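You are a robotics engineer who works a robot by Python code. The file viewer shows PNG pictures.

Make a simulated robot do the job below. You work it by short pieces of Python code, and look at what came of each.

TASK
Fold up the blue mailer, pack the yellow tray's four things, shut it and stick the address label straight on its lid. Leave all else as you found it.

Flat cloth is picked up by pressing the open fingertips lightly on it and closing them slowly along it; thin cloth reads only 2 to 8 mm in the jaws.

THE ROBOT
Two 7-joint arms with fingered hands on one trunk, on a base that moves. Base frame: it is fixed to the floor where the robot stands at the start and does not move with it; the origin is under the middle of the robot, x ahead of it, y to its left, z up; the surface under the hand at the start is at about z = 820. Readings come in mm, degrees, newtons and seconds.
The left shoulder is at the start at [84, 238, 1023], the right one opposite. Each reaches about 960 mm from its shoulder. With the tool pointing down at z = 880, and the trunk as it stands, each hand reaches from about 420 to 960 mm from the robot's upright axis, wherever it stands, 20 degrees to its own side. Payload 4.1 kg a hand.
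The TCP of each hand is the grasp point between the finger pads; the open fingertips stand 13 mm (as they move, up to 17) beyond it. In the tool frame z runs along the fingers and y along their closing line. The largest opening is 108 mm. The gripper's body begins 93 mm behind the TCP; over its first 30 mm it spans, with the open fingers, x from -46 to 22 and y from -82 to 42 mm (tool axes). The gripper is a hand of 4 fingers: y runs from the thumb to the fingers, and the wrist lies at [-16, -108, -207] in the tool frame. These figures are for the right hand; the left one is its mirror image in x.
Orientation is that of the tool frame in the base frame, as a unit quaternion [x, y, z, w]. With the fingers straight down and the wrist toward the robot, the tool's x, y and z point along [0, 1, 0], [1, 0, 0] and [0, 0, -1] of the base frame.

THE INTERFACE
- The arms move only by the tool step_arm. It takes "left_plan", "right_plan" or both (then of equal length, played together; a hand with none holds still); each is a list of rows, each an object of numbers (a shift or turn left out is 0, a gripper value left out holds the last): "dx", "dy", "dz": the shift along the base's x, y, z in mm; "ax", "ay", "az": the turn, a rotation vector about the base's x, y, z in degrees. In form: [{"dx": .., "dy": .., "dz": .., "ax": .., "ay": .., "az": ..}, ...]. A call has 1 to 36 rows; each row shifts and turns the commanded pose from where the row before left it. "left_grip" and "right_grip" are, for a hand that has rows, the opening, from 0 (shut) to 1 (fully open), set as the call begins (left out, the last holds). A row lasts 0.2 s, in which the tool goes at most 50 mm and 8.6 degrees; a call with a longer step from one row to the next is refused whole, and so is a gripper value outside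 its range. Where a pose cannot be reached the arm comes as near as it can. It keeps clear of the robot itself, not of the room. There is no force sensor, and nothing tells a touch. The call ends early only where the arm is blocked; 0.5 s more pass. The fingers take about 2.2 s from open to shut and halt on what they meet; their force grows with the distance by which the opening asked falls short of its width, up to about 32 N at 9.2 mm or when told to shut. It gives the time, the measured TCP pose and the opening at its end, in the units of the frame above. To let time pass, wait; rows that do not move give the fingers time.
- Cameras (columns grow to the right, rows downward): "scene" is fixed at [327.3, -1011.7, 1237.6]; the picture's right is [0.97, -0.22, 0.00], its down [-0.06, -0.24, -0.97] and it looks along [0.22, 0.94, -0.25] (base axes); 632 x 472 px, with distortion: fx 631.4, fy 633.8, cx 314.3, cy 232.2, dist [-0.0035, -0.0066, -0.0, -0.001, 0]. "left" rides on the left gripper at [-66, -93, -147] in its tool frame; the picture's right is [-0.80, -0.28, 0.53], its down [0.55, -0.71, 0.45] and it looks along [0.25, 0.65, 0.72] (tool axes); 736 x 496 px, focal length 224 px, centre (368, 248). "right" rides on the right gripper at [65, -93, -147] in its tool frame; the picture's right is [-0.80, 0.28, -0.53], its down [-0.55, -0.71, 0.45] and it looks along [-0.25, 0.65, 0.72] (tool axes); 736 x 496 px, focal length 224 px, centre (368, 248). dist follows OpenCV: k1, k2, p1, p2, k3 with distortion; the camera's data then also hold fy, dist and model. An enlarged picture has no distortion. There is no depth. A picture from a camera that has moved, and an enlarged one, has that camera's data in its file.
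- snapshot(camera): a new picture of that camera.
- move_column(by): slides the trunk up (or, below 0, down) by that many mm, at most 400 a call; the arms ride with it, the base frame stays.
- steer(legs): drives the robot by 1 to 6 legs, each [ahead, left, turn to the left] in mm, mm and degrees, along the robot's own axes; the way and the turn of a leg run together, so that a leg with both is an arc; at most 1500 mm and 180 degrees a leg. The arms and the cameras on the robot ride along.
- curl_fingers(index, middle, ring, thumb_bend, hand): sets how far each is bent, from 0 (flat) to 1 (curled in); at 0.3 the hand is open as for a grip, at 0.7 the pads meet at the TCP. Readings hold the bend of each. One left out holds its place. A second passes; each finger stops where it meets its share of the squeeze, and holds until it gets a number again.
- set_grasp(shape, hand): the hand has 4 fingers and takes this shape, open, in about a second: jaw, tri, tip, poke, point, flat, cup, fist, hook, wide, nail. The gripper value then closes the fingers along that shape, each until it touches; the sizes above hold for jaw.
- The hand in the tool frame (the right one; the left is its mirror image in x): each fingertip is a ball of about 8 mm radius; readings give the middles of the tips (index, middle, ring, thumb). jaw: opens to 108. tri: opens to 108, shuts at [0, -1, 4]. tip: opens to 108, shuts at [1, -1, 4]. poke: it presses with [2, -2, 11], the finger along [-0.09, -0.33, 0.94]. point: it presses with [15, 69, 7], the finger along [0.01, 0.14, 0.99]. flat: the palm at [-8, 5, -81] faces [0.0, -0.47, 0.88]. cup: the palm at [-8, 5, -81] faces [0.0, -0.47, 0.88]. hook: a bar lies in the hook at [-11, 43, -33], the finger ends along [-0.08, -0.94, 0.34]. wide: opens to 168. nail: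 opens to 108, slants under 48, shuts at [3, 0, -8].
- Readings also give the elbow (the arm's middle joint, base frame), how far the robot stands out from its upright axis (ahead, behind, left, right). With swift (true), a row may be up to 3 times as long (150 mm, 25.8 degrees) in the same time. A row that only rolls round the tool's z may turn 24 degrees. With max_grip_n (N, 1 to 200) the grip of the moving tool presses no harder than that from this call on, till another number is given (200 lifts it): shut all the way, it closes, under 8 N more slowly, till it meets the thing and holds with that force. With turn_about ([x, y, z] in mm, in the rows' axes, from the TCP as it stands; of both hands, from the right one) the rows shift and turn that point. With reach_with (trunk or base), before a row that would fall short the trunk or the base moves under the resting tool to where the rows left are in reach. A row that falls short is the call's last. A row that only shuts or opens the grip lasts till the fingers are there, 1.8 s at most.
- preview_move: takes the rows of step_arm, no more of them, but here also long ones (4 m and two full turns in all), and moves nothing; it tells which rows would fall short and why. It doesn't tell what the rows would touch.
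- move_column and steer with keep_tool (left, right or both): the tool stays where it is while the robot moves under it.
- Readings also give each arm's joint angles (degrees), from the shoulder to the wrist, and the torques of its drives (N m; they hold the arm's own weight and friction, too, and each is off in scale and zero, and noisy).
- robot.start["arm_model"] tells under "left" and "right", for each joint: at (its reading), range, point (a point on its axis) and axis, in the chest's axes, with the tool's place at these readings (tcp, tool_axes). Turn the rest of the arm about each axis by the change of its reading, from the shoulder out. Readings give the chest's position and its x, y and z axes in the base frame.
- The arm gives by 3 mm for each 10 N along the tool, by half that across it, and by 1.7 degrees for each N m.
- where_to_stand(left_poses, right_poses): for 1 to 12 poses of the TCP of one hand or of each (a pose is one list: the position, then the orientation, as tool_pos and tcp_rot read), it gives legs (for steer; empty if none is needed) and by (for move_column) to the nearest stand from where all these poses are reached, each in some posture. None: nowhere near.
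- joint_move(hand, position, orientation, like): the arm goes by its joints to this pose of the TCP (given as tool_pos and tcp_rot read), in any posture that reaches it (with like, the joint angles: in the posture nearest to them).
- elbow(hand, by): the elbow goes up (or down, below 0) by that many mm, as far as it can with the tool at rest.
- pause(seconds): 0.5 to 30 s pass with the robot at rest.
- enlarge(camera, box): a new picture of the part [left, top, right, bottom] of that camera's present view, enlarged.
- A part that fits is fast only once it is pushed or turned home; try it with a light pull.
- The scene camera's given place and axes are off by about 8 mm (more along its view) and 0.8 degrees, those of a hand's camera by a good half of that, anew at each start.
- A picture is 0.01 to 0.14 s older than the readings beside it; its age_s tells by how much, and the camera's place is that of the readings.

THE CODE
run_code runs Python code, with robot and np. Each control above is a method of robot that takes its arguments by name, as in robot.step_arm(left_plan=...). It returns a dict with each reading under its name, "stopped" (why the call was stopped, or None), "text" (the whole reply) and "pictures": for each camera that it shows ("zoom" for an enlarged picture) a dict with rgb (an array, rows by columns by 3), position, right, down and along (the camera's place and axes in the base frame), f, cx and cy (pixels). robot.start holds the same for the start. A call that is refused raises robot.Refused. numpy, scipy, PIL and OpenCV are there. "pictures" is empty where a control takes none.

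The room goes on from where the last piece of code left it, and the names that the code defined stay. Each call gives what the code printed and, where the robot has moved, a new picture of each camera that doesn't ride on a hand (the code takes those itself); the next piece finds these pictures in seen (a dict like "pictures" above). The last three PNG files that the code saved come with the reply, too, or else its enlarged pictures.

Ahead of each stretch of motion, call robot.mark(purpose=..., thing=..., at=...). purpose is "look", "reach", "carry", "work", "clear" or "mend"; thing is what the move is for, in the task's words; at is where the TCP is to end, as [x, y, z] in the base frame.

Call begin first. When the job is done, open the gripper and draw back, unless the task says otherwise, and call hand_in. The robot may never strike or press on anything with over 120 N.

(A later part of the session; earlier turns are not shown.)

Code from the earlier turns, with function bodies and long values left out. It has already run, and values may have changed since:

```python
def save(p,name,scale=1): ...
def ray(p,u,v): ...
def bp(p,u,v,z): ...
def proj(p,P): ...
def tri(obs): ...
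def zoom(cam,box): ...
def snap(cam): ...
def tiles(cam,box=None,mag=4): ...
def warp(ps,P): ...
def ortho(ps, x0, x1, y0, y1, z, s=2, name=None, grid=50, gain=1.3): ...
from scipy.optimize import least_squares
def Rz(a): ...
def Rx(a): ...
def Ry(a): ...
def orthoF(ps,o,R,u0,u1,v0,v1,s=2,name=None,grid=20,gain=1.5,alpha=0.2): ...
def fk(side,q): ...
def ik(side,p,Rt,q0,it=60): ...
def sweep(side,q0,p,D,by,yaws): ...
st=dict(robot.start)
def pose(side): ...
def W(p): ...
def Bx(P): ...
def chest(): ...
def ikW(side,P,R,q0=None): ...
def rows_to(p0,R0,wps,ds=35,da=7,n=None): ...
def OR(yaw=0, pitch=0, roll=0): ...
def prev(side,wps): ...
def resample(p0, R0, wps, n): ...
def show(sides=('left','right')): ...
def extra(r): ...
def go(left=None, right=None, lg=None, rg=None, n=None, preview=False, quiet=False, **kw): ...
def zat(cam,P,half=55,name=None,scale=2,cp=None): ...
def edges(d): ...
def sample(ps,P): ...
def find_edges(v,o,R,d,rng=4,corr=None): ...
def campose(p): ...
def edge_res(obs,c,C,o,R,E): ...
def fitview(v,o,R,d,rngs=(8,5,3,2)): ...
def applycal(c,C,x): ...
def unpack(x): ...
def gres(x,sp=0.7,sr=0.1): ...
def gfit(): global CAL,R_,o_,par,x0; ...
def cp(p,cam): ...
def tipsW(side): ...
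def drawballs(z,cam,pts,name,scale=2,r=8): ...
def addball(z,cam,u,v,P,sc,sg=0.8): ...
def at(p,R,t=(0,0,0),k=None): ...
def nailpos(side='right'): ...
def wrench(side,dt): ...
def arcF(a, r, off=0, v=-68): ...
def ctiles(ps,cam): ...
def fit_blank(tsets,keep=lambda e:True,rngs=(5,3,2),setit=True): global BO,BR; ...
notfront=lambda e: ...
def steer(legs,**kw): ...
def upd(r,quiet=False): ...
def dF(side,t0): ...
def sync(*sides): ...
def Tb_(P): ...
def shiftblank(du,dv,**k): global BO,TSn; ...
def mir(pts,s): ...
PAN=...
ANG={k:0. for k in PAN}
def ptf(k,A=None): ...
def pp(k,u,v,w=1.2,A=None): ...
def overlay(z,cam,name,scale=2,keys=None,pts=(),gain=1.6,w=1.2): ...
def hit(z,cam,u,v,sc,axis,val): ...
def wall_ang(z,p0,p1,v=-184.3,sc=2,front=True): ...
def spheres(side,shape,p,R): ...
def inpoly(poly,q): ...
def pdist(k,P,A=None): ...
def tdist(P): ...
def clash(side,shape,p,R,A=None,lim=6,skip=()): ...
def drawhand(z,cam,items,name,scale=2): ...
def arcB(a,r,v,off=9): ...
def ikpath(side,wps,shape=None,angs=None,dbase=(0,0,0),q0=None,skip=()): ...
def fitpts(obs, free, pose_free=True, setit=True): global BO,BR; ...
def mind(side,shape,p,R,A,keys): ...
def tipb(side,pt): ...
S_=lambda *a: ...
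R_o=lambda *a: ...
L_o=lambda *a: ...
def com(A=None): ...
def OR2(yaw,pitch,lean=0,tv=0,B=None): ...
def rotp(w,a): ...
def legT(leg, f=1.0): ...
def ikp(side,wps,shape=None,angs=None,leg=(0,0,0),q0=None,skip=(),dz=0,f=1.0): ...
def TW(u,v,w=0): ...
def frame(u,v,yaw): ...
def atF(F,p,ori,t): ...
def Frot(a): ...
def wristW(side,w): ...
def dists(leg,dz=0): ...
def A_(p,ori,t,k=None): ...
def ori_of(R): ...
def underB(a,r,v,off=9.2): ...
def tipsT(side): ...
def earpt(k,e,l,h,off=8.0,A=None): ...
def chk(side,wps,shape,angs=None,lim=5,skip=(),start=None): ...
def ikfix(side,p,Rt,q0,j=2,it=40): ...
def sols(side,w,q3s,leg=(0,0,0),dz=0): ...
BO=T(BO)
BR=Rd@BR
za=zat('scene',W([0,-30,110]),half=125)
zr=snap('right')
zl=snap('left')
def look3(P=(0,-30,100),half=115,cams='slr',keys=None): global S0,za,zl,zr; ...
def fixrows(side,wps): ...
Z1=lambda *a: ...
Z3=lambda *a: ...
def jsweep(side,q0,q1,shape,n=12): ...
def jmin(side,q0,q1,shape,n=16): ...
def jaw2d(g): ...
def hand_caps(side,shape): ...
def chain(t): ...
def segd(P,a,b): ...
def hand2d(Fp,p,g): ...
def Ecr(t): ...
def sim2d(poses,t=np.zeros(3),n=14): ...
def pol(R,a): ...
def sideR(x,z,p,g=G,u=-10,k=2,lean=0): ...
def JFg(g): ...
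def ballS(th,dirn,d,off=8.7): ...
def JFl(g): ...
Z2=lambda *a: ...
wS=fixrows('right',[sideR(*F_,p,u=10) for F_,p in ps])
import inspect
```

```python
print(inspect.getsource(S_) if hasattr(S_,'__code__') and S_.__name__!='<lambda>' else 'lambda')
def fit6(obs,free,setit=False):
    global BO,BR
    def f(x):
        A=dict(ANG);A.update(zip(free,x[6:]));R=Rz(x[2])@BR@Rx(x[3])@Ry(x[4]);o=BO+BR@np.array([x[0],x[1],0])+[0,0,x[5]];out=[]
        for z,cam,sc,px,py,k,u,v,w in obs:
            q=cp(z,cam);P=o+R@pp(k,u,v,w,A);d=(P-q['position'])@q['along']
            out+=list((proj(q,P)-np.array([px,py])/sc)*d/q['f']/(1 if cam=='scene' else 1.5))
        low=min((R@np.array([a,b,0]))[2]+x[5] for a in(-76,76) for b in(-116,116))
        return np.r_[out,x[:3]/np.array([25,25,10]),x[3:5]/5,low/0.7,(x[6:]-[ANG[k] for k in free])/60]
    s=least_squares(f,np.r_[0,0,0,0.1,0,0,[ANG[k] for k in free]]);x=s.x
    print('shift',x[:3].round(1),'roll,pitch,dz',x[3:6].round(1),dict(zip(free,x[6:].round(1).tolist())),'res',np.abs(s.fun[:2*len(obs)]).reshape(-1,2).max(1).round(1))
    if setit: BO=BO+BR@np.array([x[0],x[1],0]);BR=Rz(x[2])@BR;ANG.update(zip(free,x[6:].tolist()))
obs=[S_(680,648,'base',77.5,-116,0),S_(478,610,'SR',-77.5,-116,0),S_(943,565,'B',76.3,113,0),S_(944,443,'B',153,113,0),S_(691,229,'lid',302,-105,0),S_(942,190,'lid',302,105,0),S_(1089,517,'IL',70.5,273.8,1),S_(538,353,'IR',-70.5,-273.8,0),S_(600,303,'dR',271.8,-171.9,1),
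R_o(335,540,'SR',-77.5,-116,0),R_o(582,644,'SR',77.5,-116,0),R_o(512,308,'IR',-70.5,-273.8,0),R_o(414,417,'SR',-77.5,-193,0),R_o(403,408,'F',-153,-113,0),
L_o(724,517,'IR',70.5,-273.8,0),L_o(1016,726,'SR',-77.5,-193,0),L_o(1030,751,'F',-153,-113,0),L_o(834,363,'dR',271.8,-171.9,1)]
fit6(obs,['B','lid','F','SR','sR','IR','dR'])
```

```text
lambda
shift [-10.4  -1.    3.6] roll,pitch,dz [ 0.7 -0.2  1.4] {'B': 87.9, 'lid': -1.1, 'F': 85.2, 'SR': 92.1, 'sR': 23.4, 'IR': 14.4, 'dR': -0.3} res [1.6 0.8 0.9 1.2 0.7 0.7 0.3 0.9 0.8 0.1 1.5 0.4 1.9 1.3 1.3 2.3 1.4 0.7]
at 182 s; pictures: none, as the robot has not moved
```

```python
G=0.68
old=[(Bx(w[0]+w[1]@JFg(G)),ori_of(w[1])) for w in wS]
for o in old: print(o[0].round(1),np.round(o[1],1))
fit6(obs,['B','lid','F','SR','sR','IR','dR'],True)
show()
print(tipb('right',JFg(G)))
w2=[sideR(o[0][1]+116,o[0][2],p,G,13,2) for o,p in zip(old[3:],(38,36,34))]
chk('right',w2,0.68,[dict(SR=91,sR=35,IR=30),dict(sR=42,IR=38),dict(sR=48,IR=45)])
go(right=w2,preview=True)
```

```text
[  10.  -146.1  133. ] 90.0
[  10.  -117.   135.8] 90.0
[ 10.  -90.5 129.8] 90.0
[ 10.  -74.6 116. ] 90.0
[ 10.  -66.6 101.7] 90.0
[ 10.  -63.9  89.5] 90.0
shift [-10.4  -1.    3.6] roll,pitch,dz [ 0.7 -0.2  1.4] {'B': 87.9, 'lid': -1.1, 'F': 85.2, 'SR': 92.1, 'sR': 23.4, 'IR': 14.4, 'dR': -0.3} res [1.6 0.8 0.9 1.2 0.7 0.7 0.3 0.9 0.8 0.1 1.5 0.4 1.9 1.3 1.3 2.3 1.4 0.7]
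left box [ 91.4 -31.3 268.5] err [1.5 0.6 0.5] [-0.3  0.2 -0.1] w 0.1 q [73, 36, -31, 77, 82, -84, -17]
   tips [[96.4, -40.9, 264.8], [97.9, -22.7, 264.7], [98.4, -5.0, 268.4], [84.7, -31.6, 266.3]]
right box [   2.1 -127.7  104.1] err [-0.3 -1.5 -0.4] [0.3 0.2 0.3] w 72.6 q [60, 27, -82, 105, -19, -59, 92]
   tips [[-4.9, -91.4, 129.8], [14.5, -91.0, 129.9], [32.9, -94.9, 133.2], [5.0, -160.2, 72.5]]
[ 14.3 -92.2 129.5]
0 [   3 -112   92] wr 499 index/IR:2 middle/IR:2
1 [   3 -105   79] wr 511 index/IR:0 middle/IR:0 ring/IR:4
2 [   3 -103   68] wr 517 index/IR:-1 middle/IR:-1 ring/IR:2
every row is in reach
right fingertips at the last pose, as now bent (base frame): [[409.0, 713.0, 910.0], [422.0, 699.0, 911.0], [433.0, 685.0, 914.0], [364.0, 652.0, 861.0]]
at 182 s; pictures: scene
```

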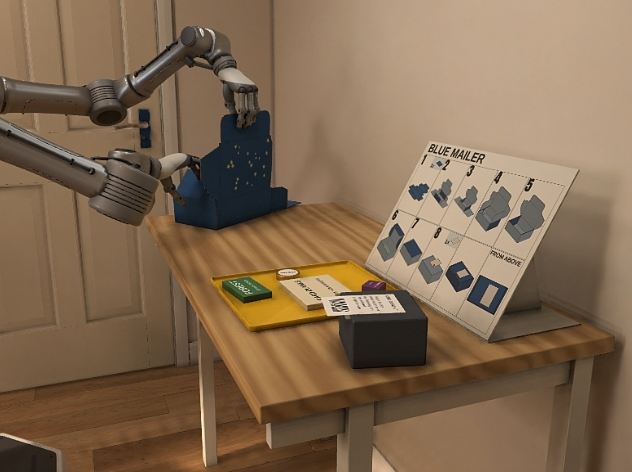

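```python
robot.mark(purpose='work',thing='blue mailer: right inner wall',at=w2[-1][0].tolist())
r=go(right=w2)
ANG.update(SR=91,sR=48,IR=44)
look3((0,-60,90),130,'slr')
```

```text
>> right joints allow a turn about the tool's z of: [110.0, -240.0]
right box [   3.4 -100.9   68.8] err [0.4 1.7 0.6] [ 0.2  0.1 -0.1] w 73.3 q [62, 26, -84, 98, -12, -51, 91]
   tips [[-5.0, -61.6, 90.8], [12.6, -61.8, 90.8], [32.1, -63.5, 94.1], [8.1, -136.4, 40.9]]
at 184 s; pictures: scene, a.png, r.png, l.png
```

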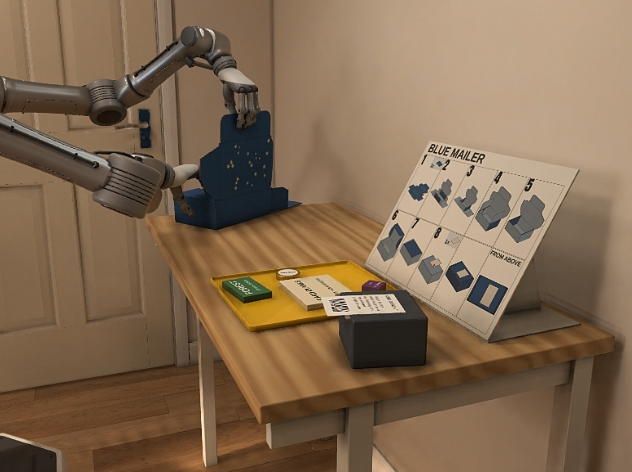

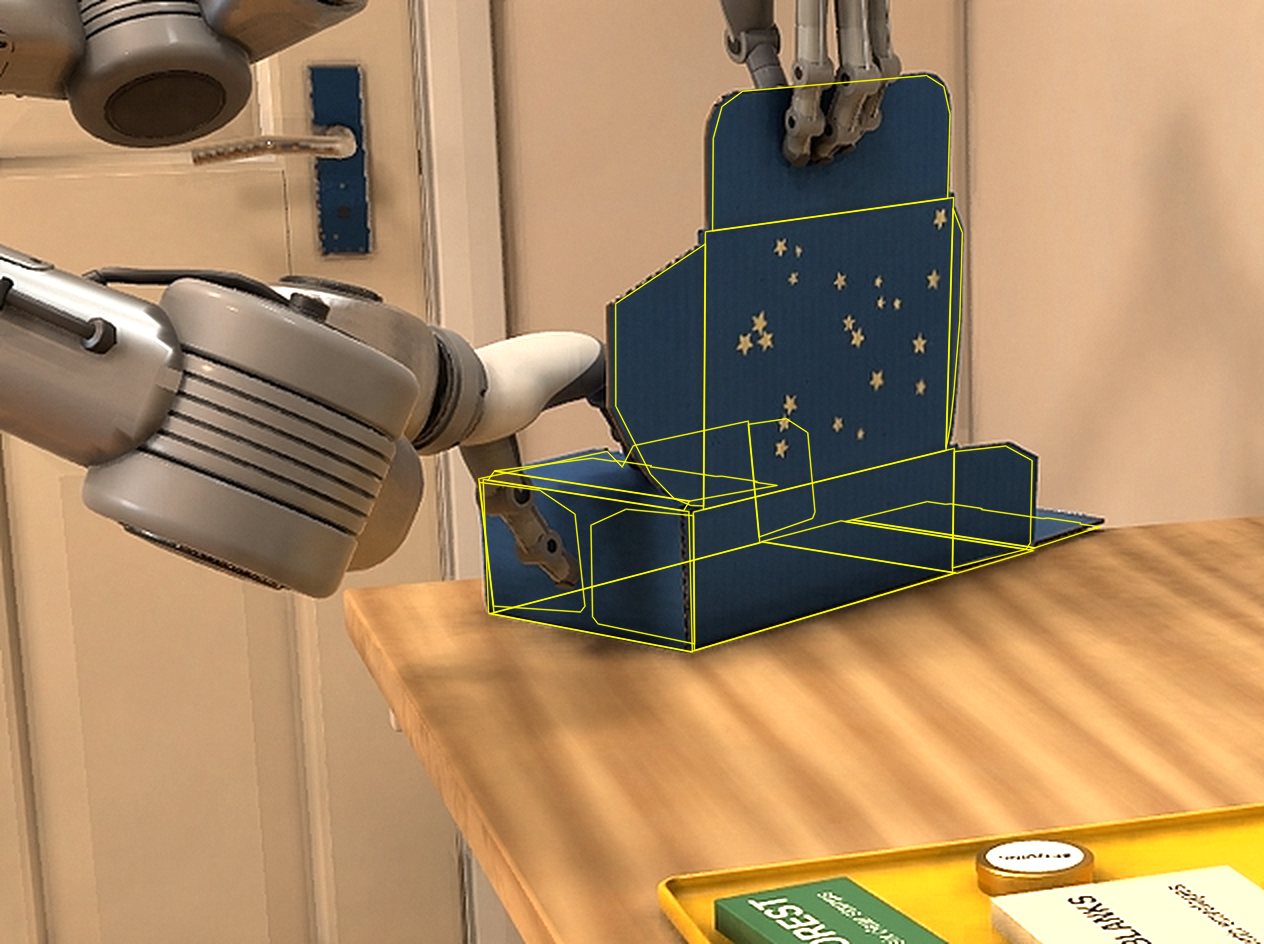

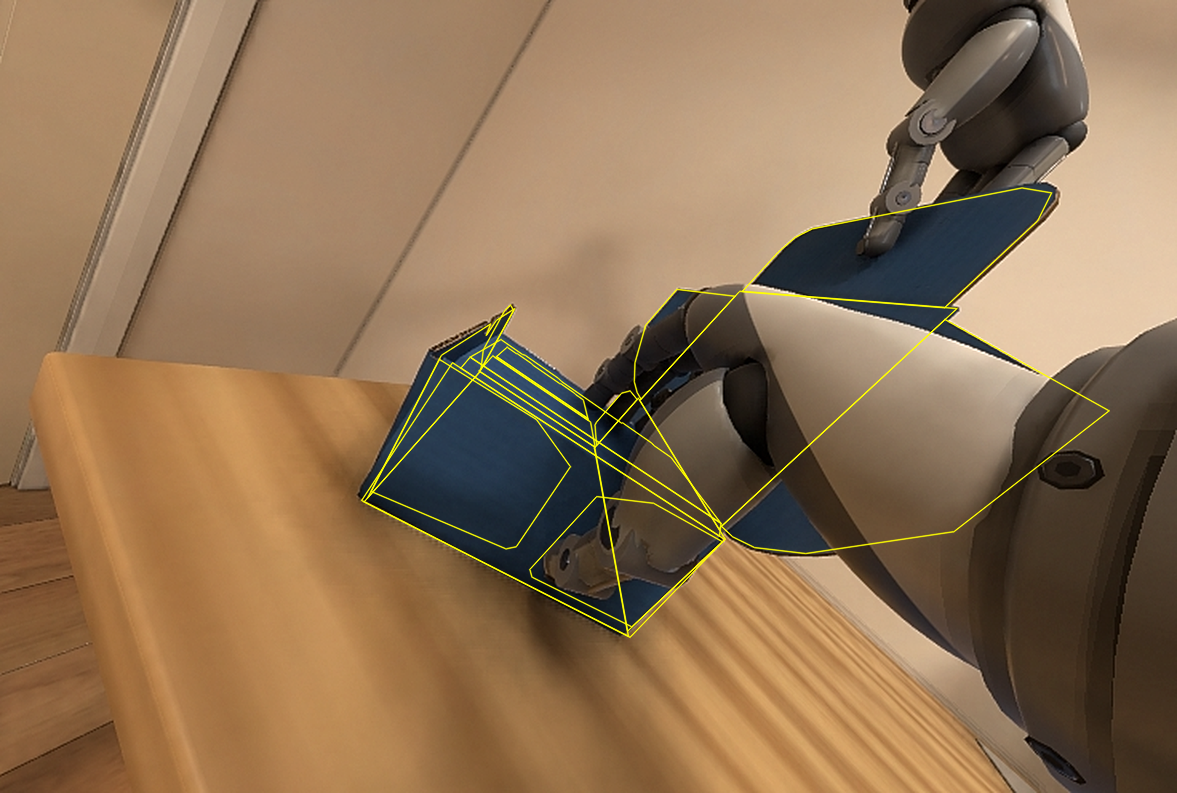

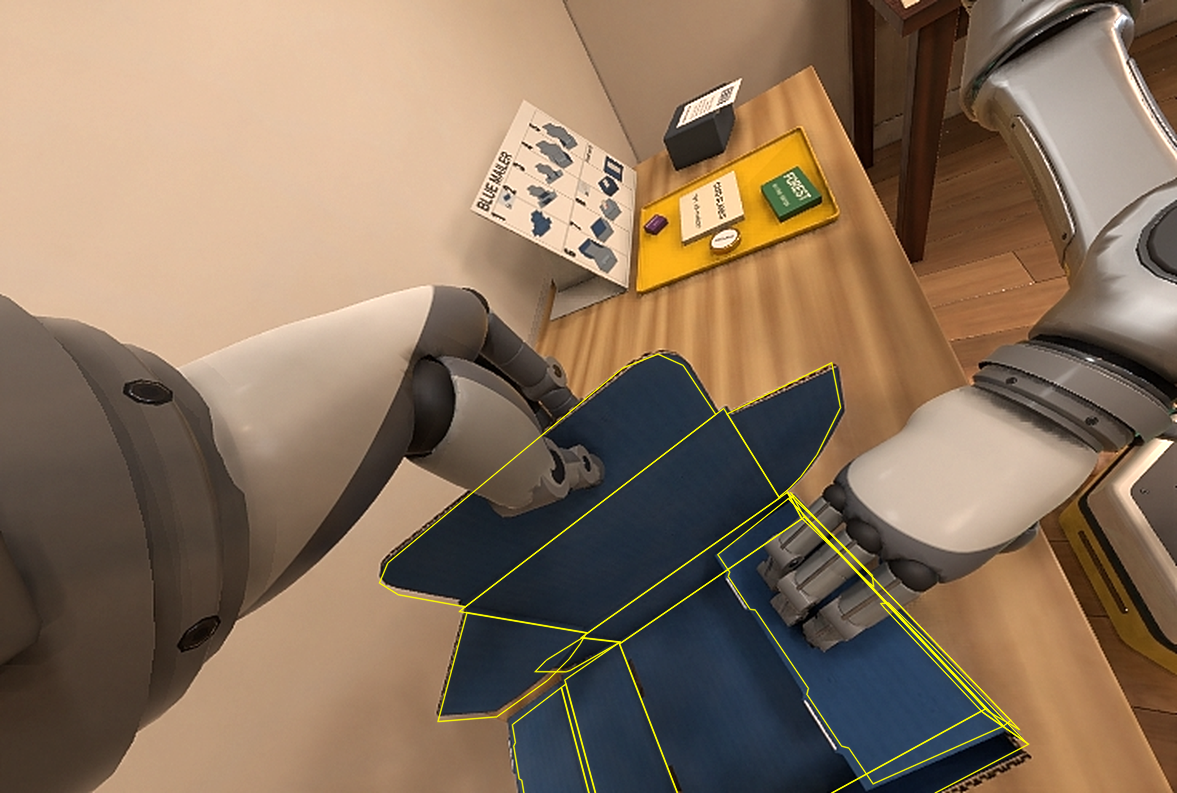

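```python
z1=zat('right',W((-76,-110,70)),half=70,name='r.png',scale=1.5,cp=zr)
z2=zat('left',W((-70,-95,70)),half=75,name='l.png',scale=1.5,cp=zl)
z3=zat('scene',W((0,-110,60)),half=50,name='a.png',scale=2)
print(z1['rgb'].shape,z2['rgb'].shape)
```

```text
(496, 736, 3) (496, 736, 3)
at 184 s; pictures: r.png, l.png, a.png
```

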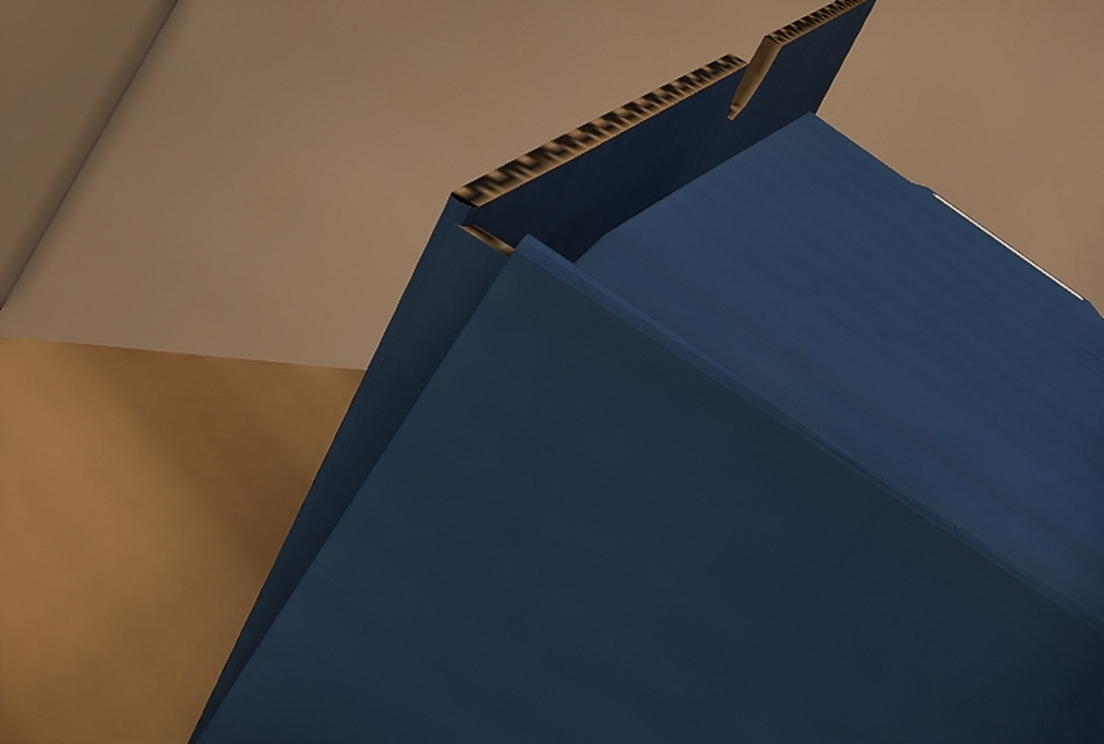

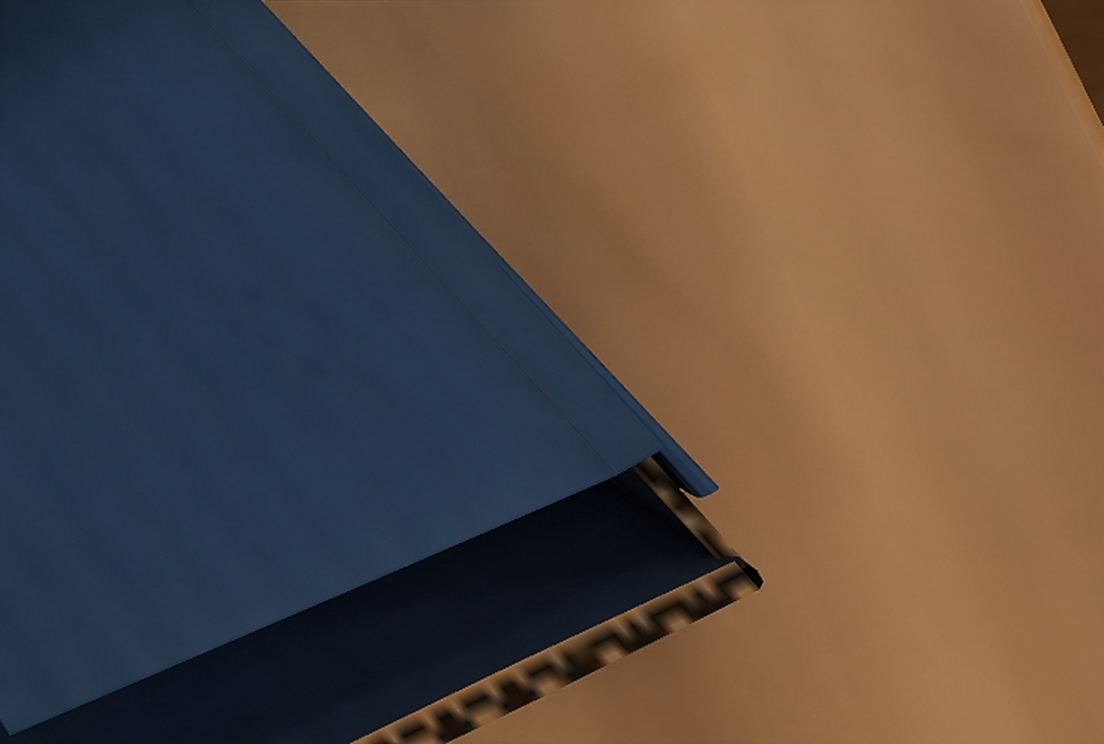

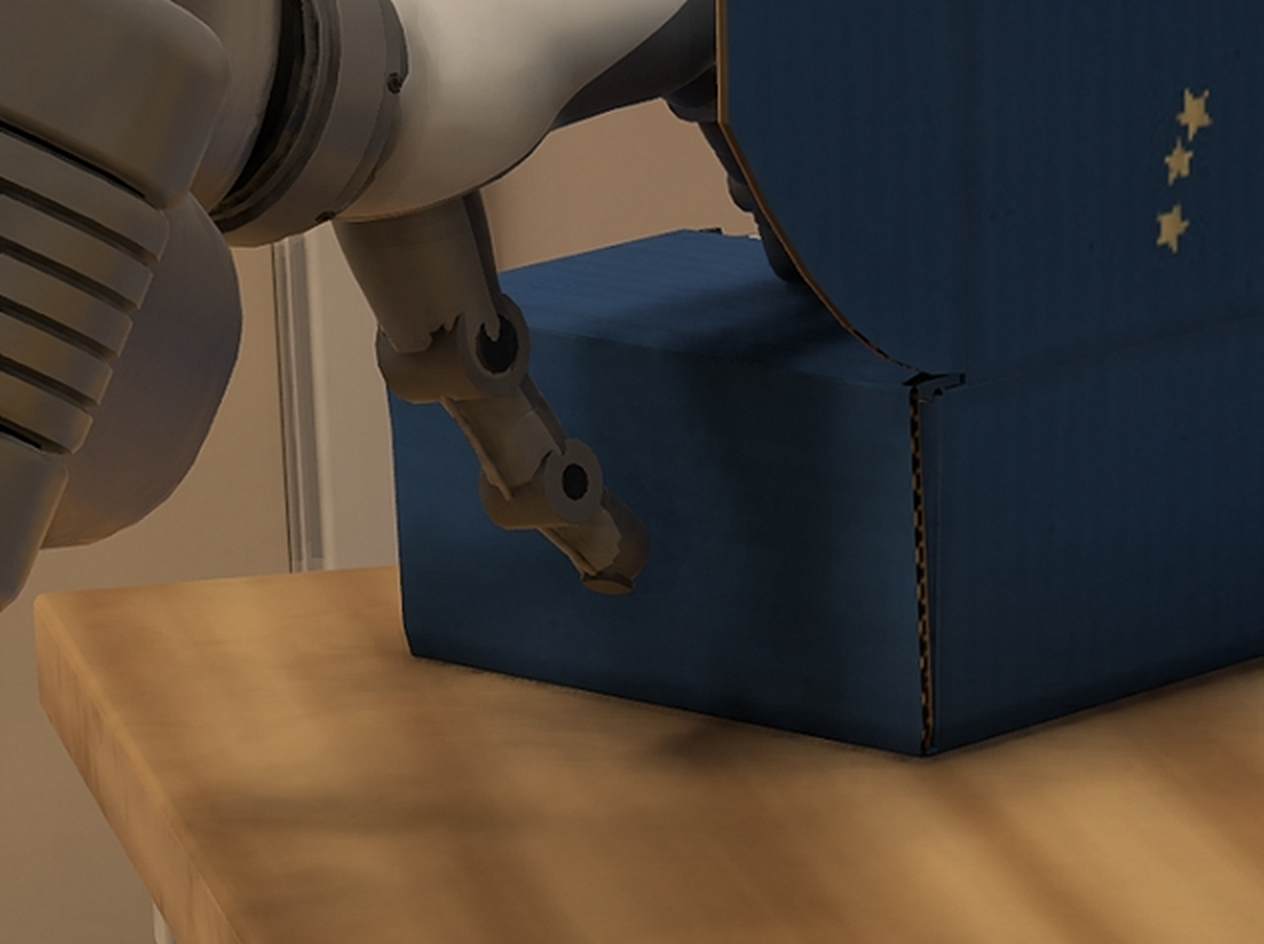

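```python
ANG.update(SR=90,sR=70,IR=22,F=84)
pts=[(51.5,74.5,28,0.49),(44,55,14,0.358),(30,41,0,0.21),(15,33,0,0.067)]
wC=[sideR(x,z,p,g,11,k) for (x,z,p,g),k in zip(pts,(4,3,3,3))]
for w,(x,z,p,g) in zip(wC,pts):
    print(Bx(w[0]).round(1),'thumb',(Bx(w[0]+w[1]@np.array([-2,-9-52*g,2.5]))+[0,116,0]).round(1))
chk('right',wC,[0.55,0.42,0.28,0.1],[dict(sR=75,IR=38),dict(sR=80,IR=45),dict(sR=85,IR=60),dict(sR=90,IR=89)])
go(right=wC,preview=True)
ikp('right',wC)
```

```text
[  1.  -96.4  62.1] thumb [ 3.  -9.6 43.7]
[  1.  -99.1  52.4] thumb [ 3.  -9.3 43.2]
[   1.  -105.1   45. ] thumb [ 3.  -9.  42.5]
[   1.  -112.6   37. ] thumb [ 3.  -9.  34.5]
0 [  1 -96  62] wr 530 thumb/eBR:1 thumb/SR:2 index/IR:-1 middle/IR:-1 ring/IR:2
1 [  1 -99  52] wr 553 thumb/eBR:-3 thumb/SR:-2 index/IR:-7 middle/IR:-7 ring/IR:-4
2 [   1 -105   45] wr 586 thumb/eBR:-2 thumb/SR:-2 index/IR:-9 middle/IR:-9 ring/IR:-9
3 [   1 -113   37] wr 581 thumb/eBR:-1 thumb/SR:-2 index/IR:-9 middle/IR:-9 ring/IR:-8 index/eFR:3
every row is in reach
right fingertips at the last pose, as now bent (base frame): [[404.0, 712.0, 854.0], [417.0, 699.0, 854.0], [430.0, 685.0, 858.0], [349.0, 640.0, 855.0]]
[  1 -96  62] [ 51  17 -66  96   0 -54  62] e 0.0 mg 40 elbT [-330. -267.  129.] 
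[  1 -99  52] [ 59  17 -68  94  19 -62  58] e 0.0 mg 40 elbT [-299. -253.  174.] 
[   1 -105   45] [ 70  17 -73  90  41 -66  57] e 0.0 mg 40 elbT [-269. -235.  239.] 
[   1 -113   37] [ 69  18 -74  91  40 -65  58] e 0.0 mg 41 elbT [-270. -241.  235.]
at 184 s; pictures: scene
```

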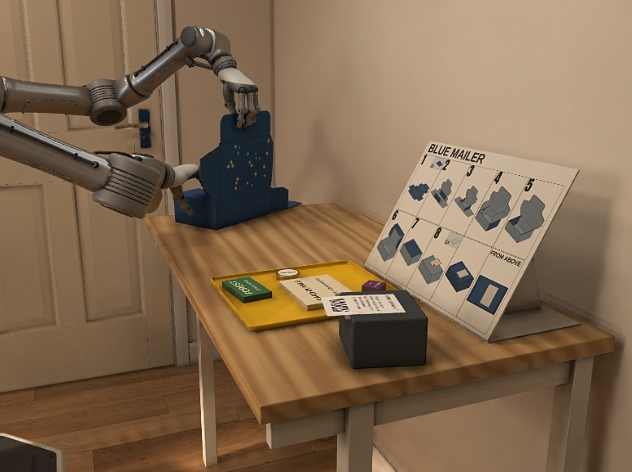

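```python
robot.mark(purpose='work',thing='blue mailer: right inner wall',at=wC[-1][0].tolist())
r=go(right=wC[:2],rg=0.358,max_grip_n=15)
ANG.update(SR=90,sR=80,IR=53)
look3((0,-60,90),130,'slr')
```

```text
>> right joints allow a turn about the tool's z of: [140.0, -110.0]
right box [  -0.6 -100.4   53.1] err [-1.6 -1.3  0.7] [ 0.5  0.1 -0. ] w 48.7 q [76, 24, -89, 97, 22, -53, 82]
   tips [[-8.4, -67.7, 56.4], [7.9, -66.5, 58.8], [26.1, -67.6, 62.1], [1.4, -126.7, 44.7]]
at 186 s; pictures: scene, a.png, r.png, l.png
```

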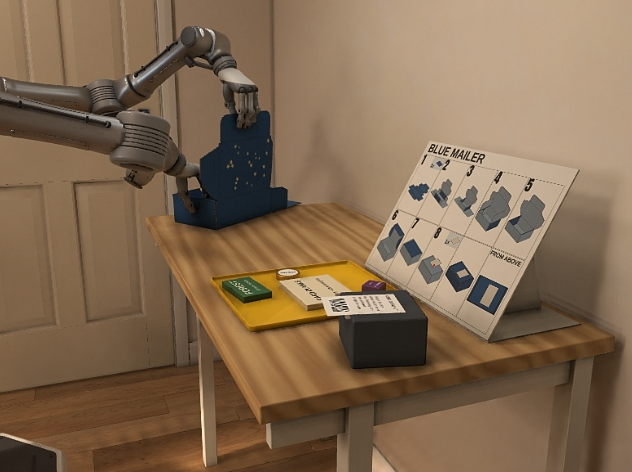

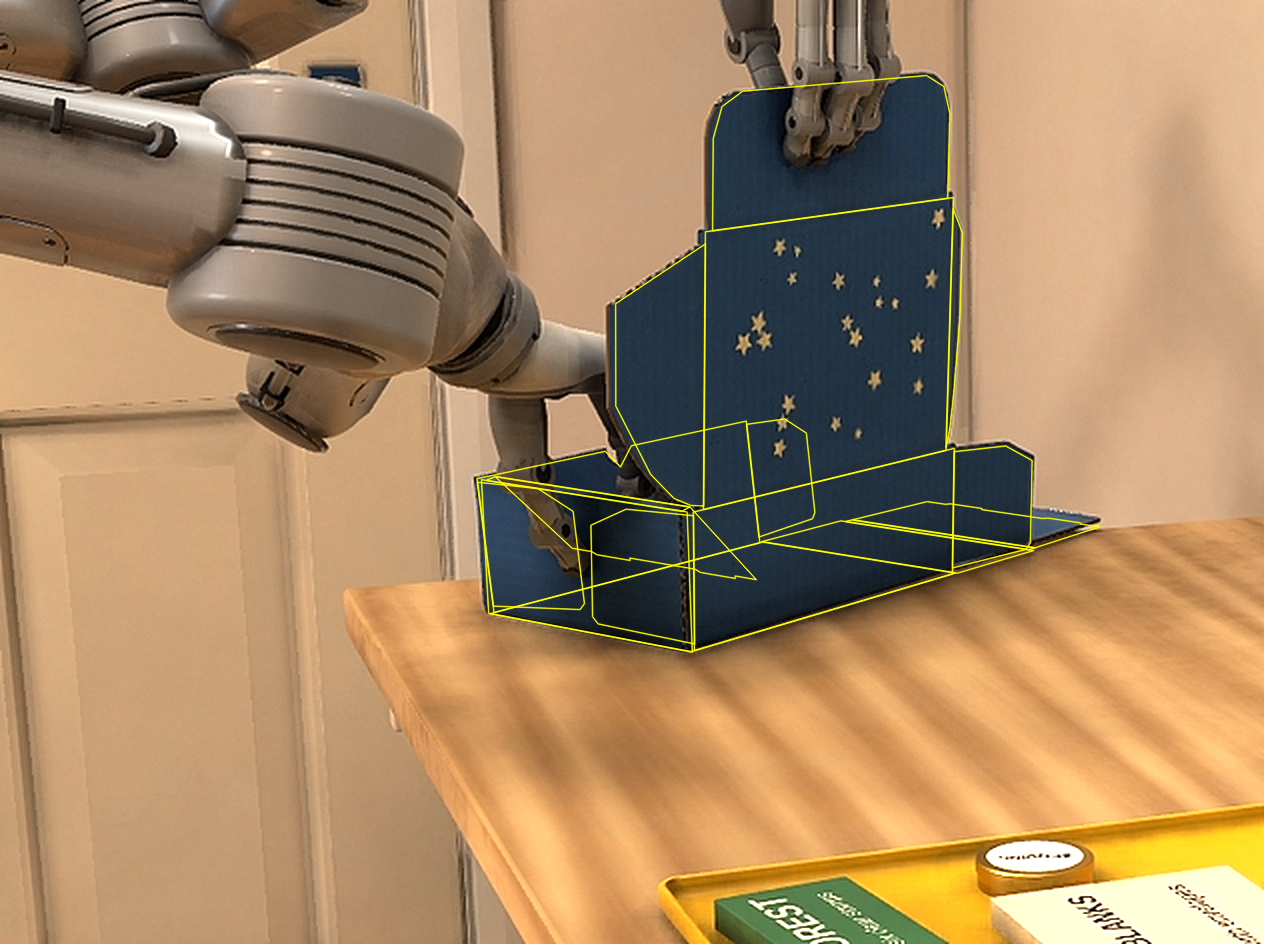

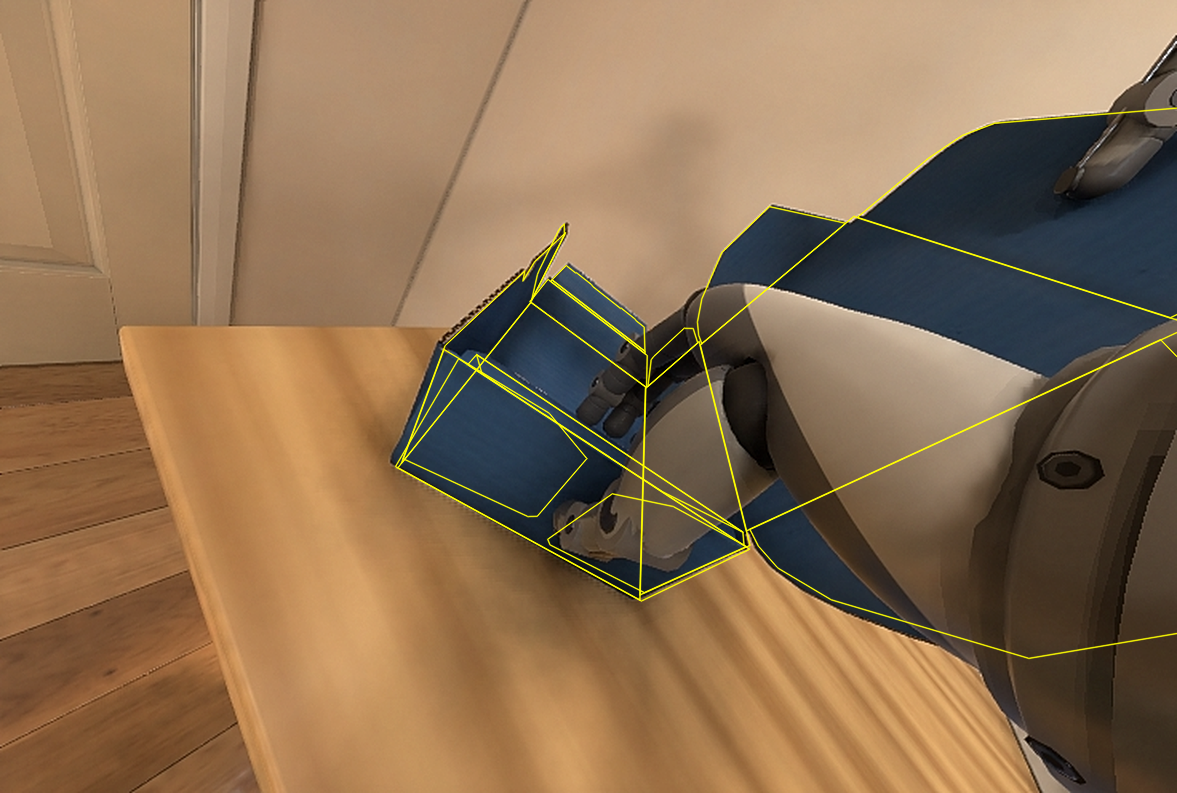

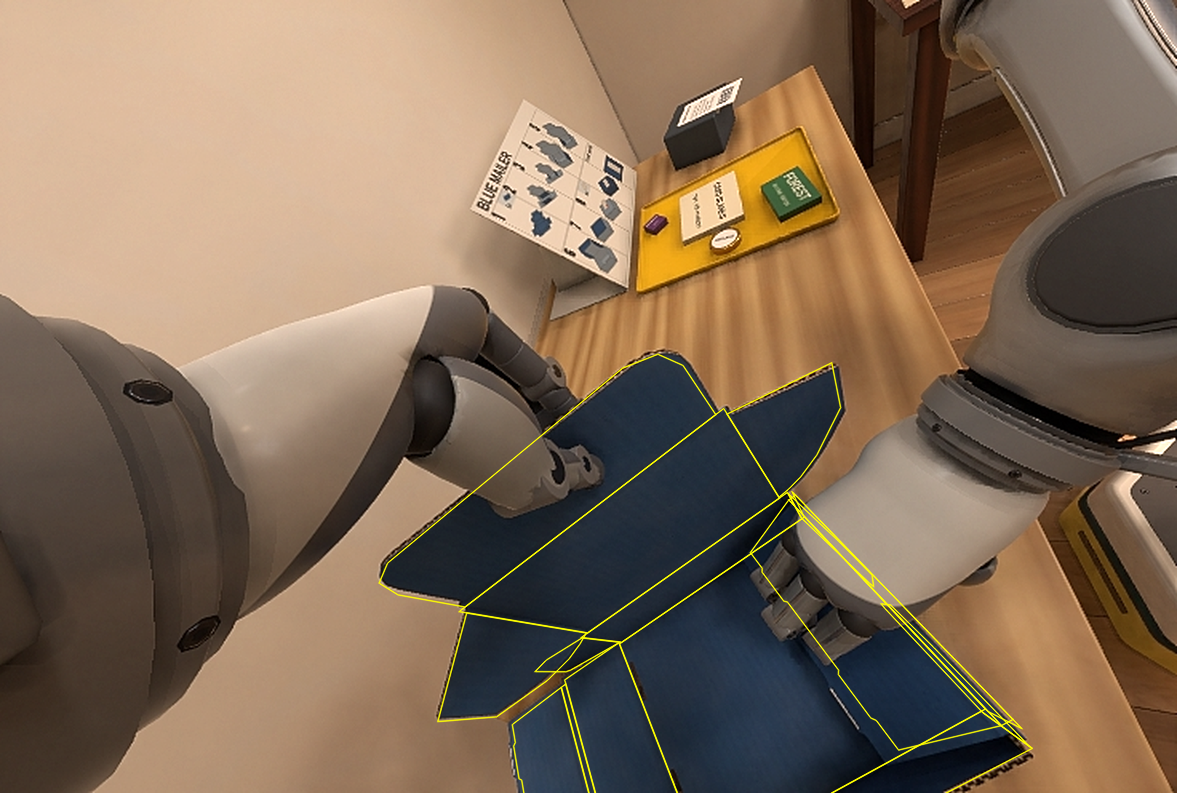

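```python
r=robot.snapshot(camera='right');print(r['text'][:1500])
```

```text
taken
at 186 s; pictures: none, as the robot has not moved
```

```python
zr=snap('right');p,R=pose('right')
z=zat('right',p,half=90,cp=zr)
overlay(z,'right','r.png',scale=1.6,gain=1.8,keys=['IR'],pts=[p+R@np.array(t) for t in st['right_fingertips']]+[p+R@np.array([9,8+53*0.358,4])])
z2=zat('left',W((-50,-80,50)),half=90,cp=zl);overlay(z2,'left','l.png',scale=1.6,gain=1.8,keys=[])
print(st['right_fingertips'],{k:v for k,v in st.items() if 'right' in k and 'bend' in k})
```

```text
[[7.9, 32.5, 5.0], [-8.4, 34.3, 2.9], [-26.6, 34.0, -0.6], [-2.0, -27.6, 1.6]] {'right_bend': [0.52, 0.5, 0.51, 0.55]}
at 186 s; pictures: r.png, l.png
```

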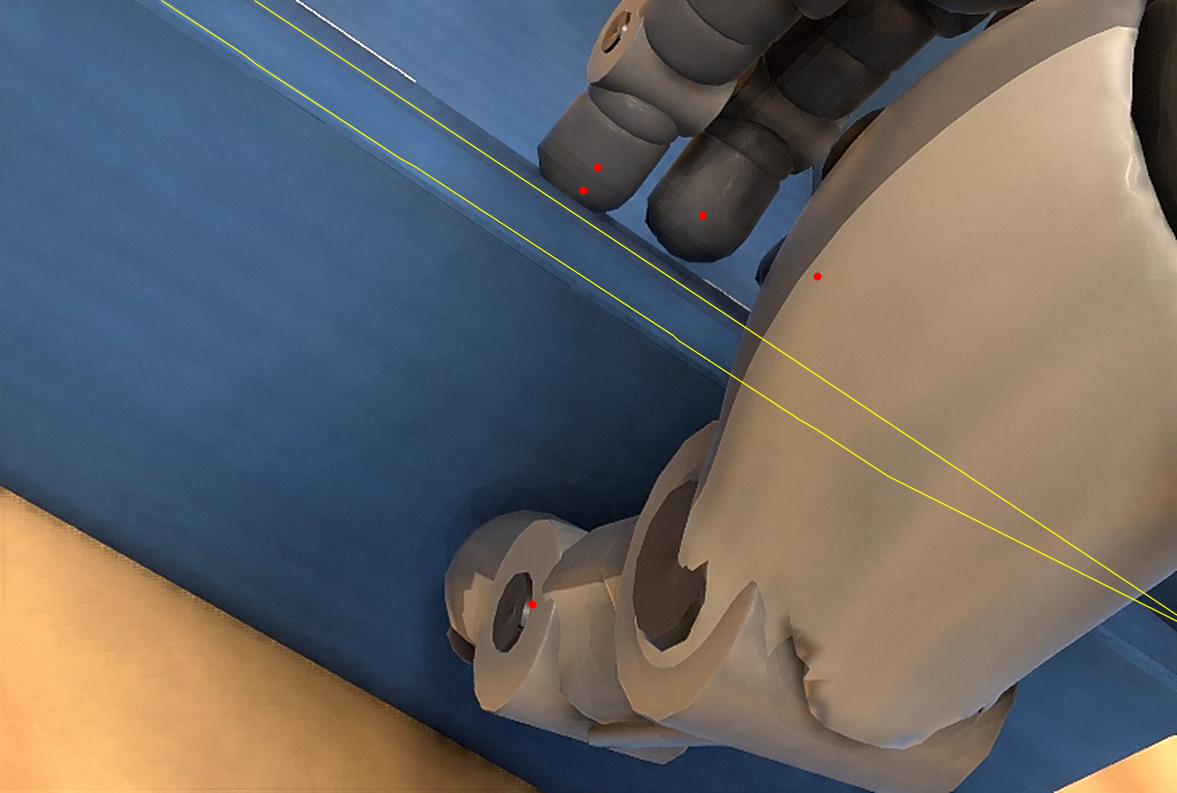

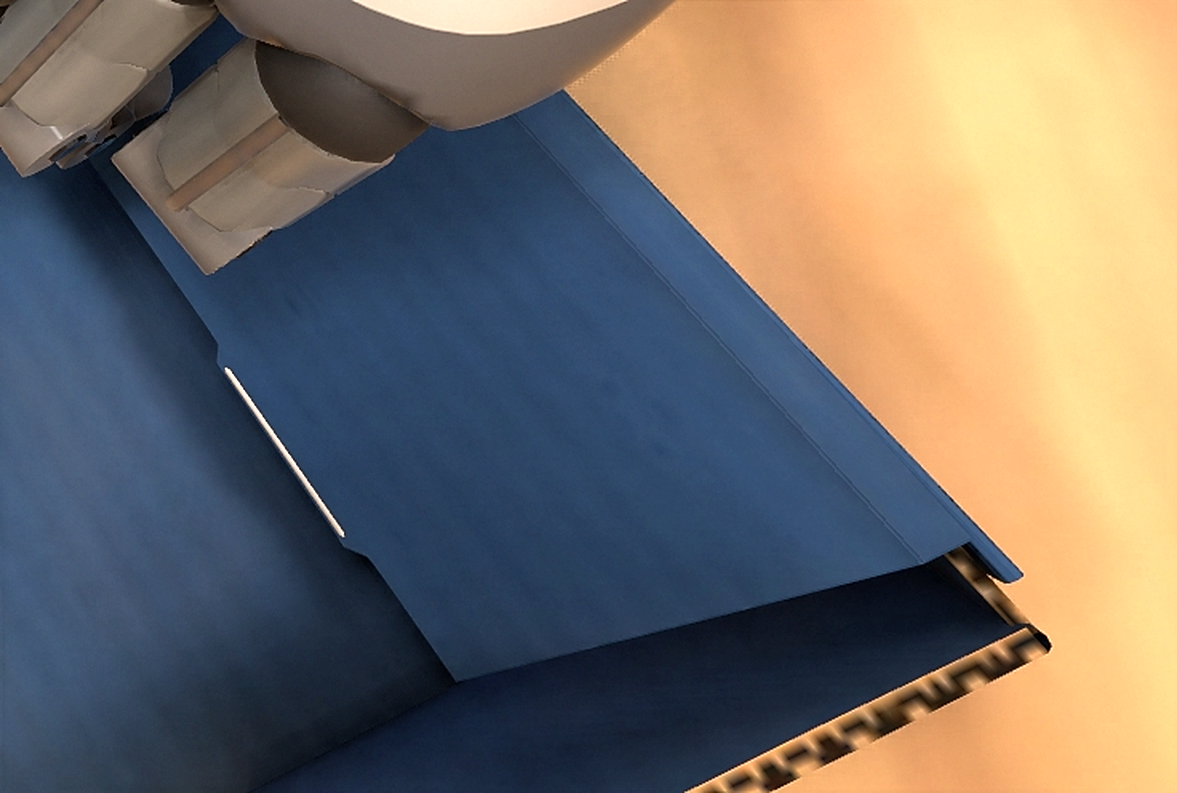

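```python
w3=[sideR(30,41,0,0.21,10,4),sideR(15,33,0,0.067,10,4)]
r=go(right=w3,rg=0.0,max_grip_n=15)
print(r['text'])
ANG.update(SR=90,sR=88,IR=88)
look3((0,-60,90),130,'slr')
```

```text
>> right joints allow a turn about the tool's z of: [110.0, -30.0]
right box [  -1.4 -112.1   37.8] err [-1.4  0.4  0.8] [ 0.2  0.5 -0. ] w 31.1 q [83, 22, -92, 94, 46, -53, 73]
   tips [[-10.1, -91.3, 33.7], [8.8, -87.3, 35.3], [25.3, -85.5, 37.6], [-1.1, -127.8, 36.5]]
clock: 188.0
left_tool_pos: [499.1, 665.9, 1089.7]
left_tcp_rot: [0.951, 0.308, 0.006, 0.024]
left_gripper_width: 0.1
left_shape: jaw
left_bend: [0.7, 0.71, 0.71, 0.7]
left_fingertips: [[-8.5, 6.6, 3.9], [7.7, 4.0, 3.9], [27.5, 2.7, -0.4], [-1.2, -6.7, 1.9]]
left_joint angles: [73.3, 36.3, -31.4, 76.5, 82.1, -84.2, -16.6]
left_joint torques: [26.75, 7.98, 7.68, 4.43, -0.58, 0.99, 0.11]
left_elbow: [145.8, 857.0, 1140.8]
right_tool_pos: [377.1, 676.2, 858.3]
right_tcp_rot: [0.396, 0.918, 0.003, -0.003]
right_gripper_width: 31.1
right_shape: jaw
right_bend: [0.61, 0.58, 0.56, 0.62]
right_fingertips: [[8.7, 20.8, 4.2], [-10.2, 24.8, 2.5], [-26.7, 26.6, 0.1], [-0.3, -15.7, 1.2]]
right_joint angles: [83.3, 22.5, -92.3, 93.5, 45.5, -53.0, 73.4]
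right_joint torques: [30.63, 9.35, 8.37, -0.73, -1.45, 0.13, 0.04]
right_elbow: [266.7, 257.2, 1142.0]
right joints allow a turn about the tool's z of: [110.0, -30.0]
trunk travel left (down, up): [-678.0, 262.0]
robot x, y, heading: [-240.5, 424.1, 9.2]
stands out: [827.0, 289.0, 450.0, 323.0]
chest position: [-235.2, 426.9, 1169.2]
chest axes: [[0.9865, 0.1635, -0.0051], [-0.1635, 0.9865, -0.0009], [0.0049, 0.0017, 1.0]]
at 188 s; pictures: scene, a.png, r.png, l.png
```

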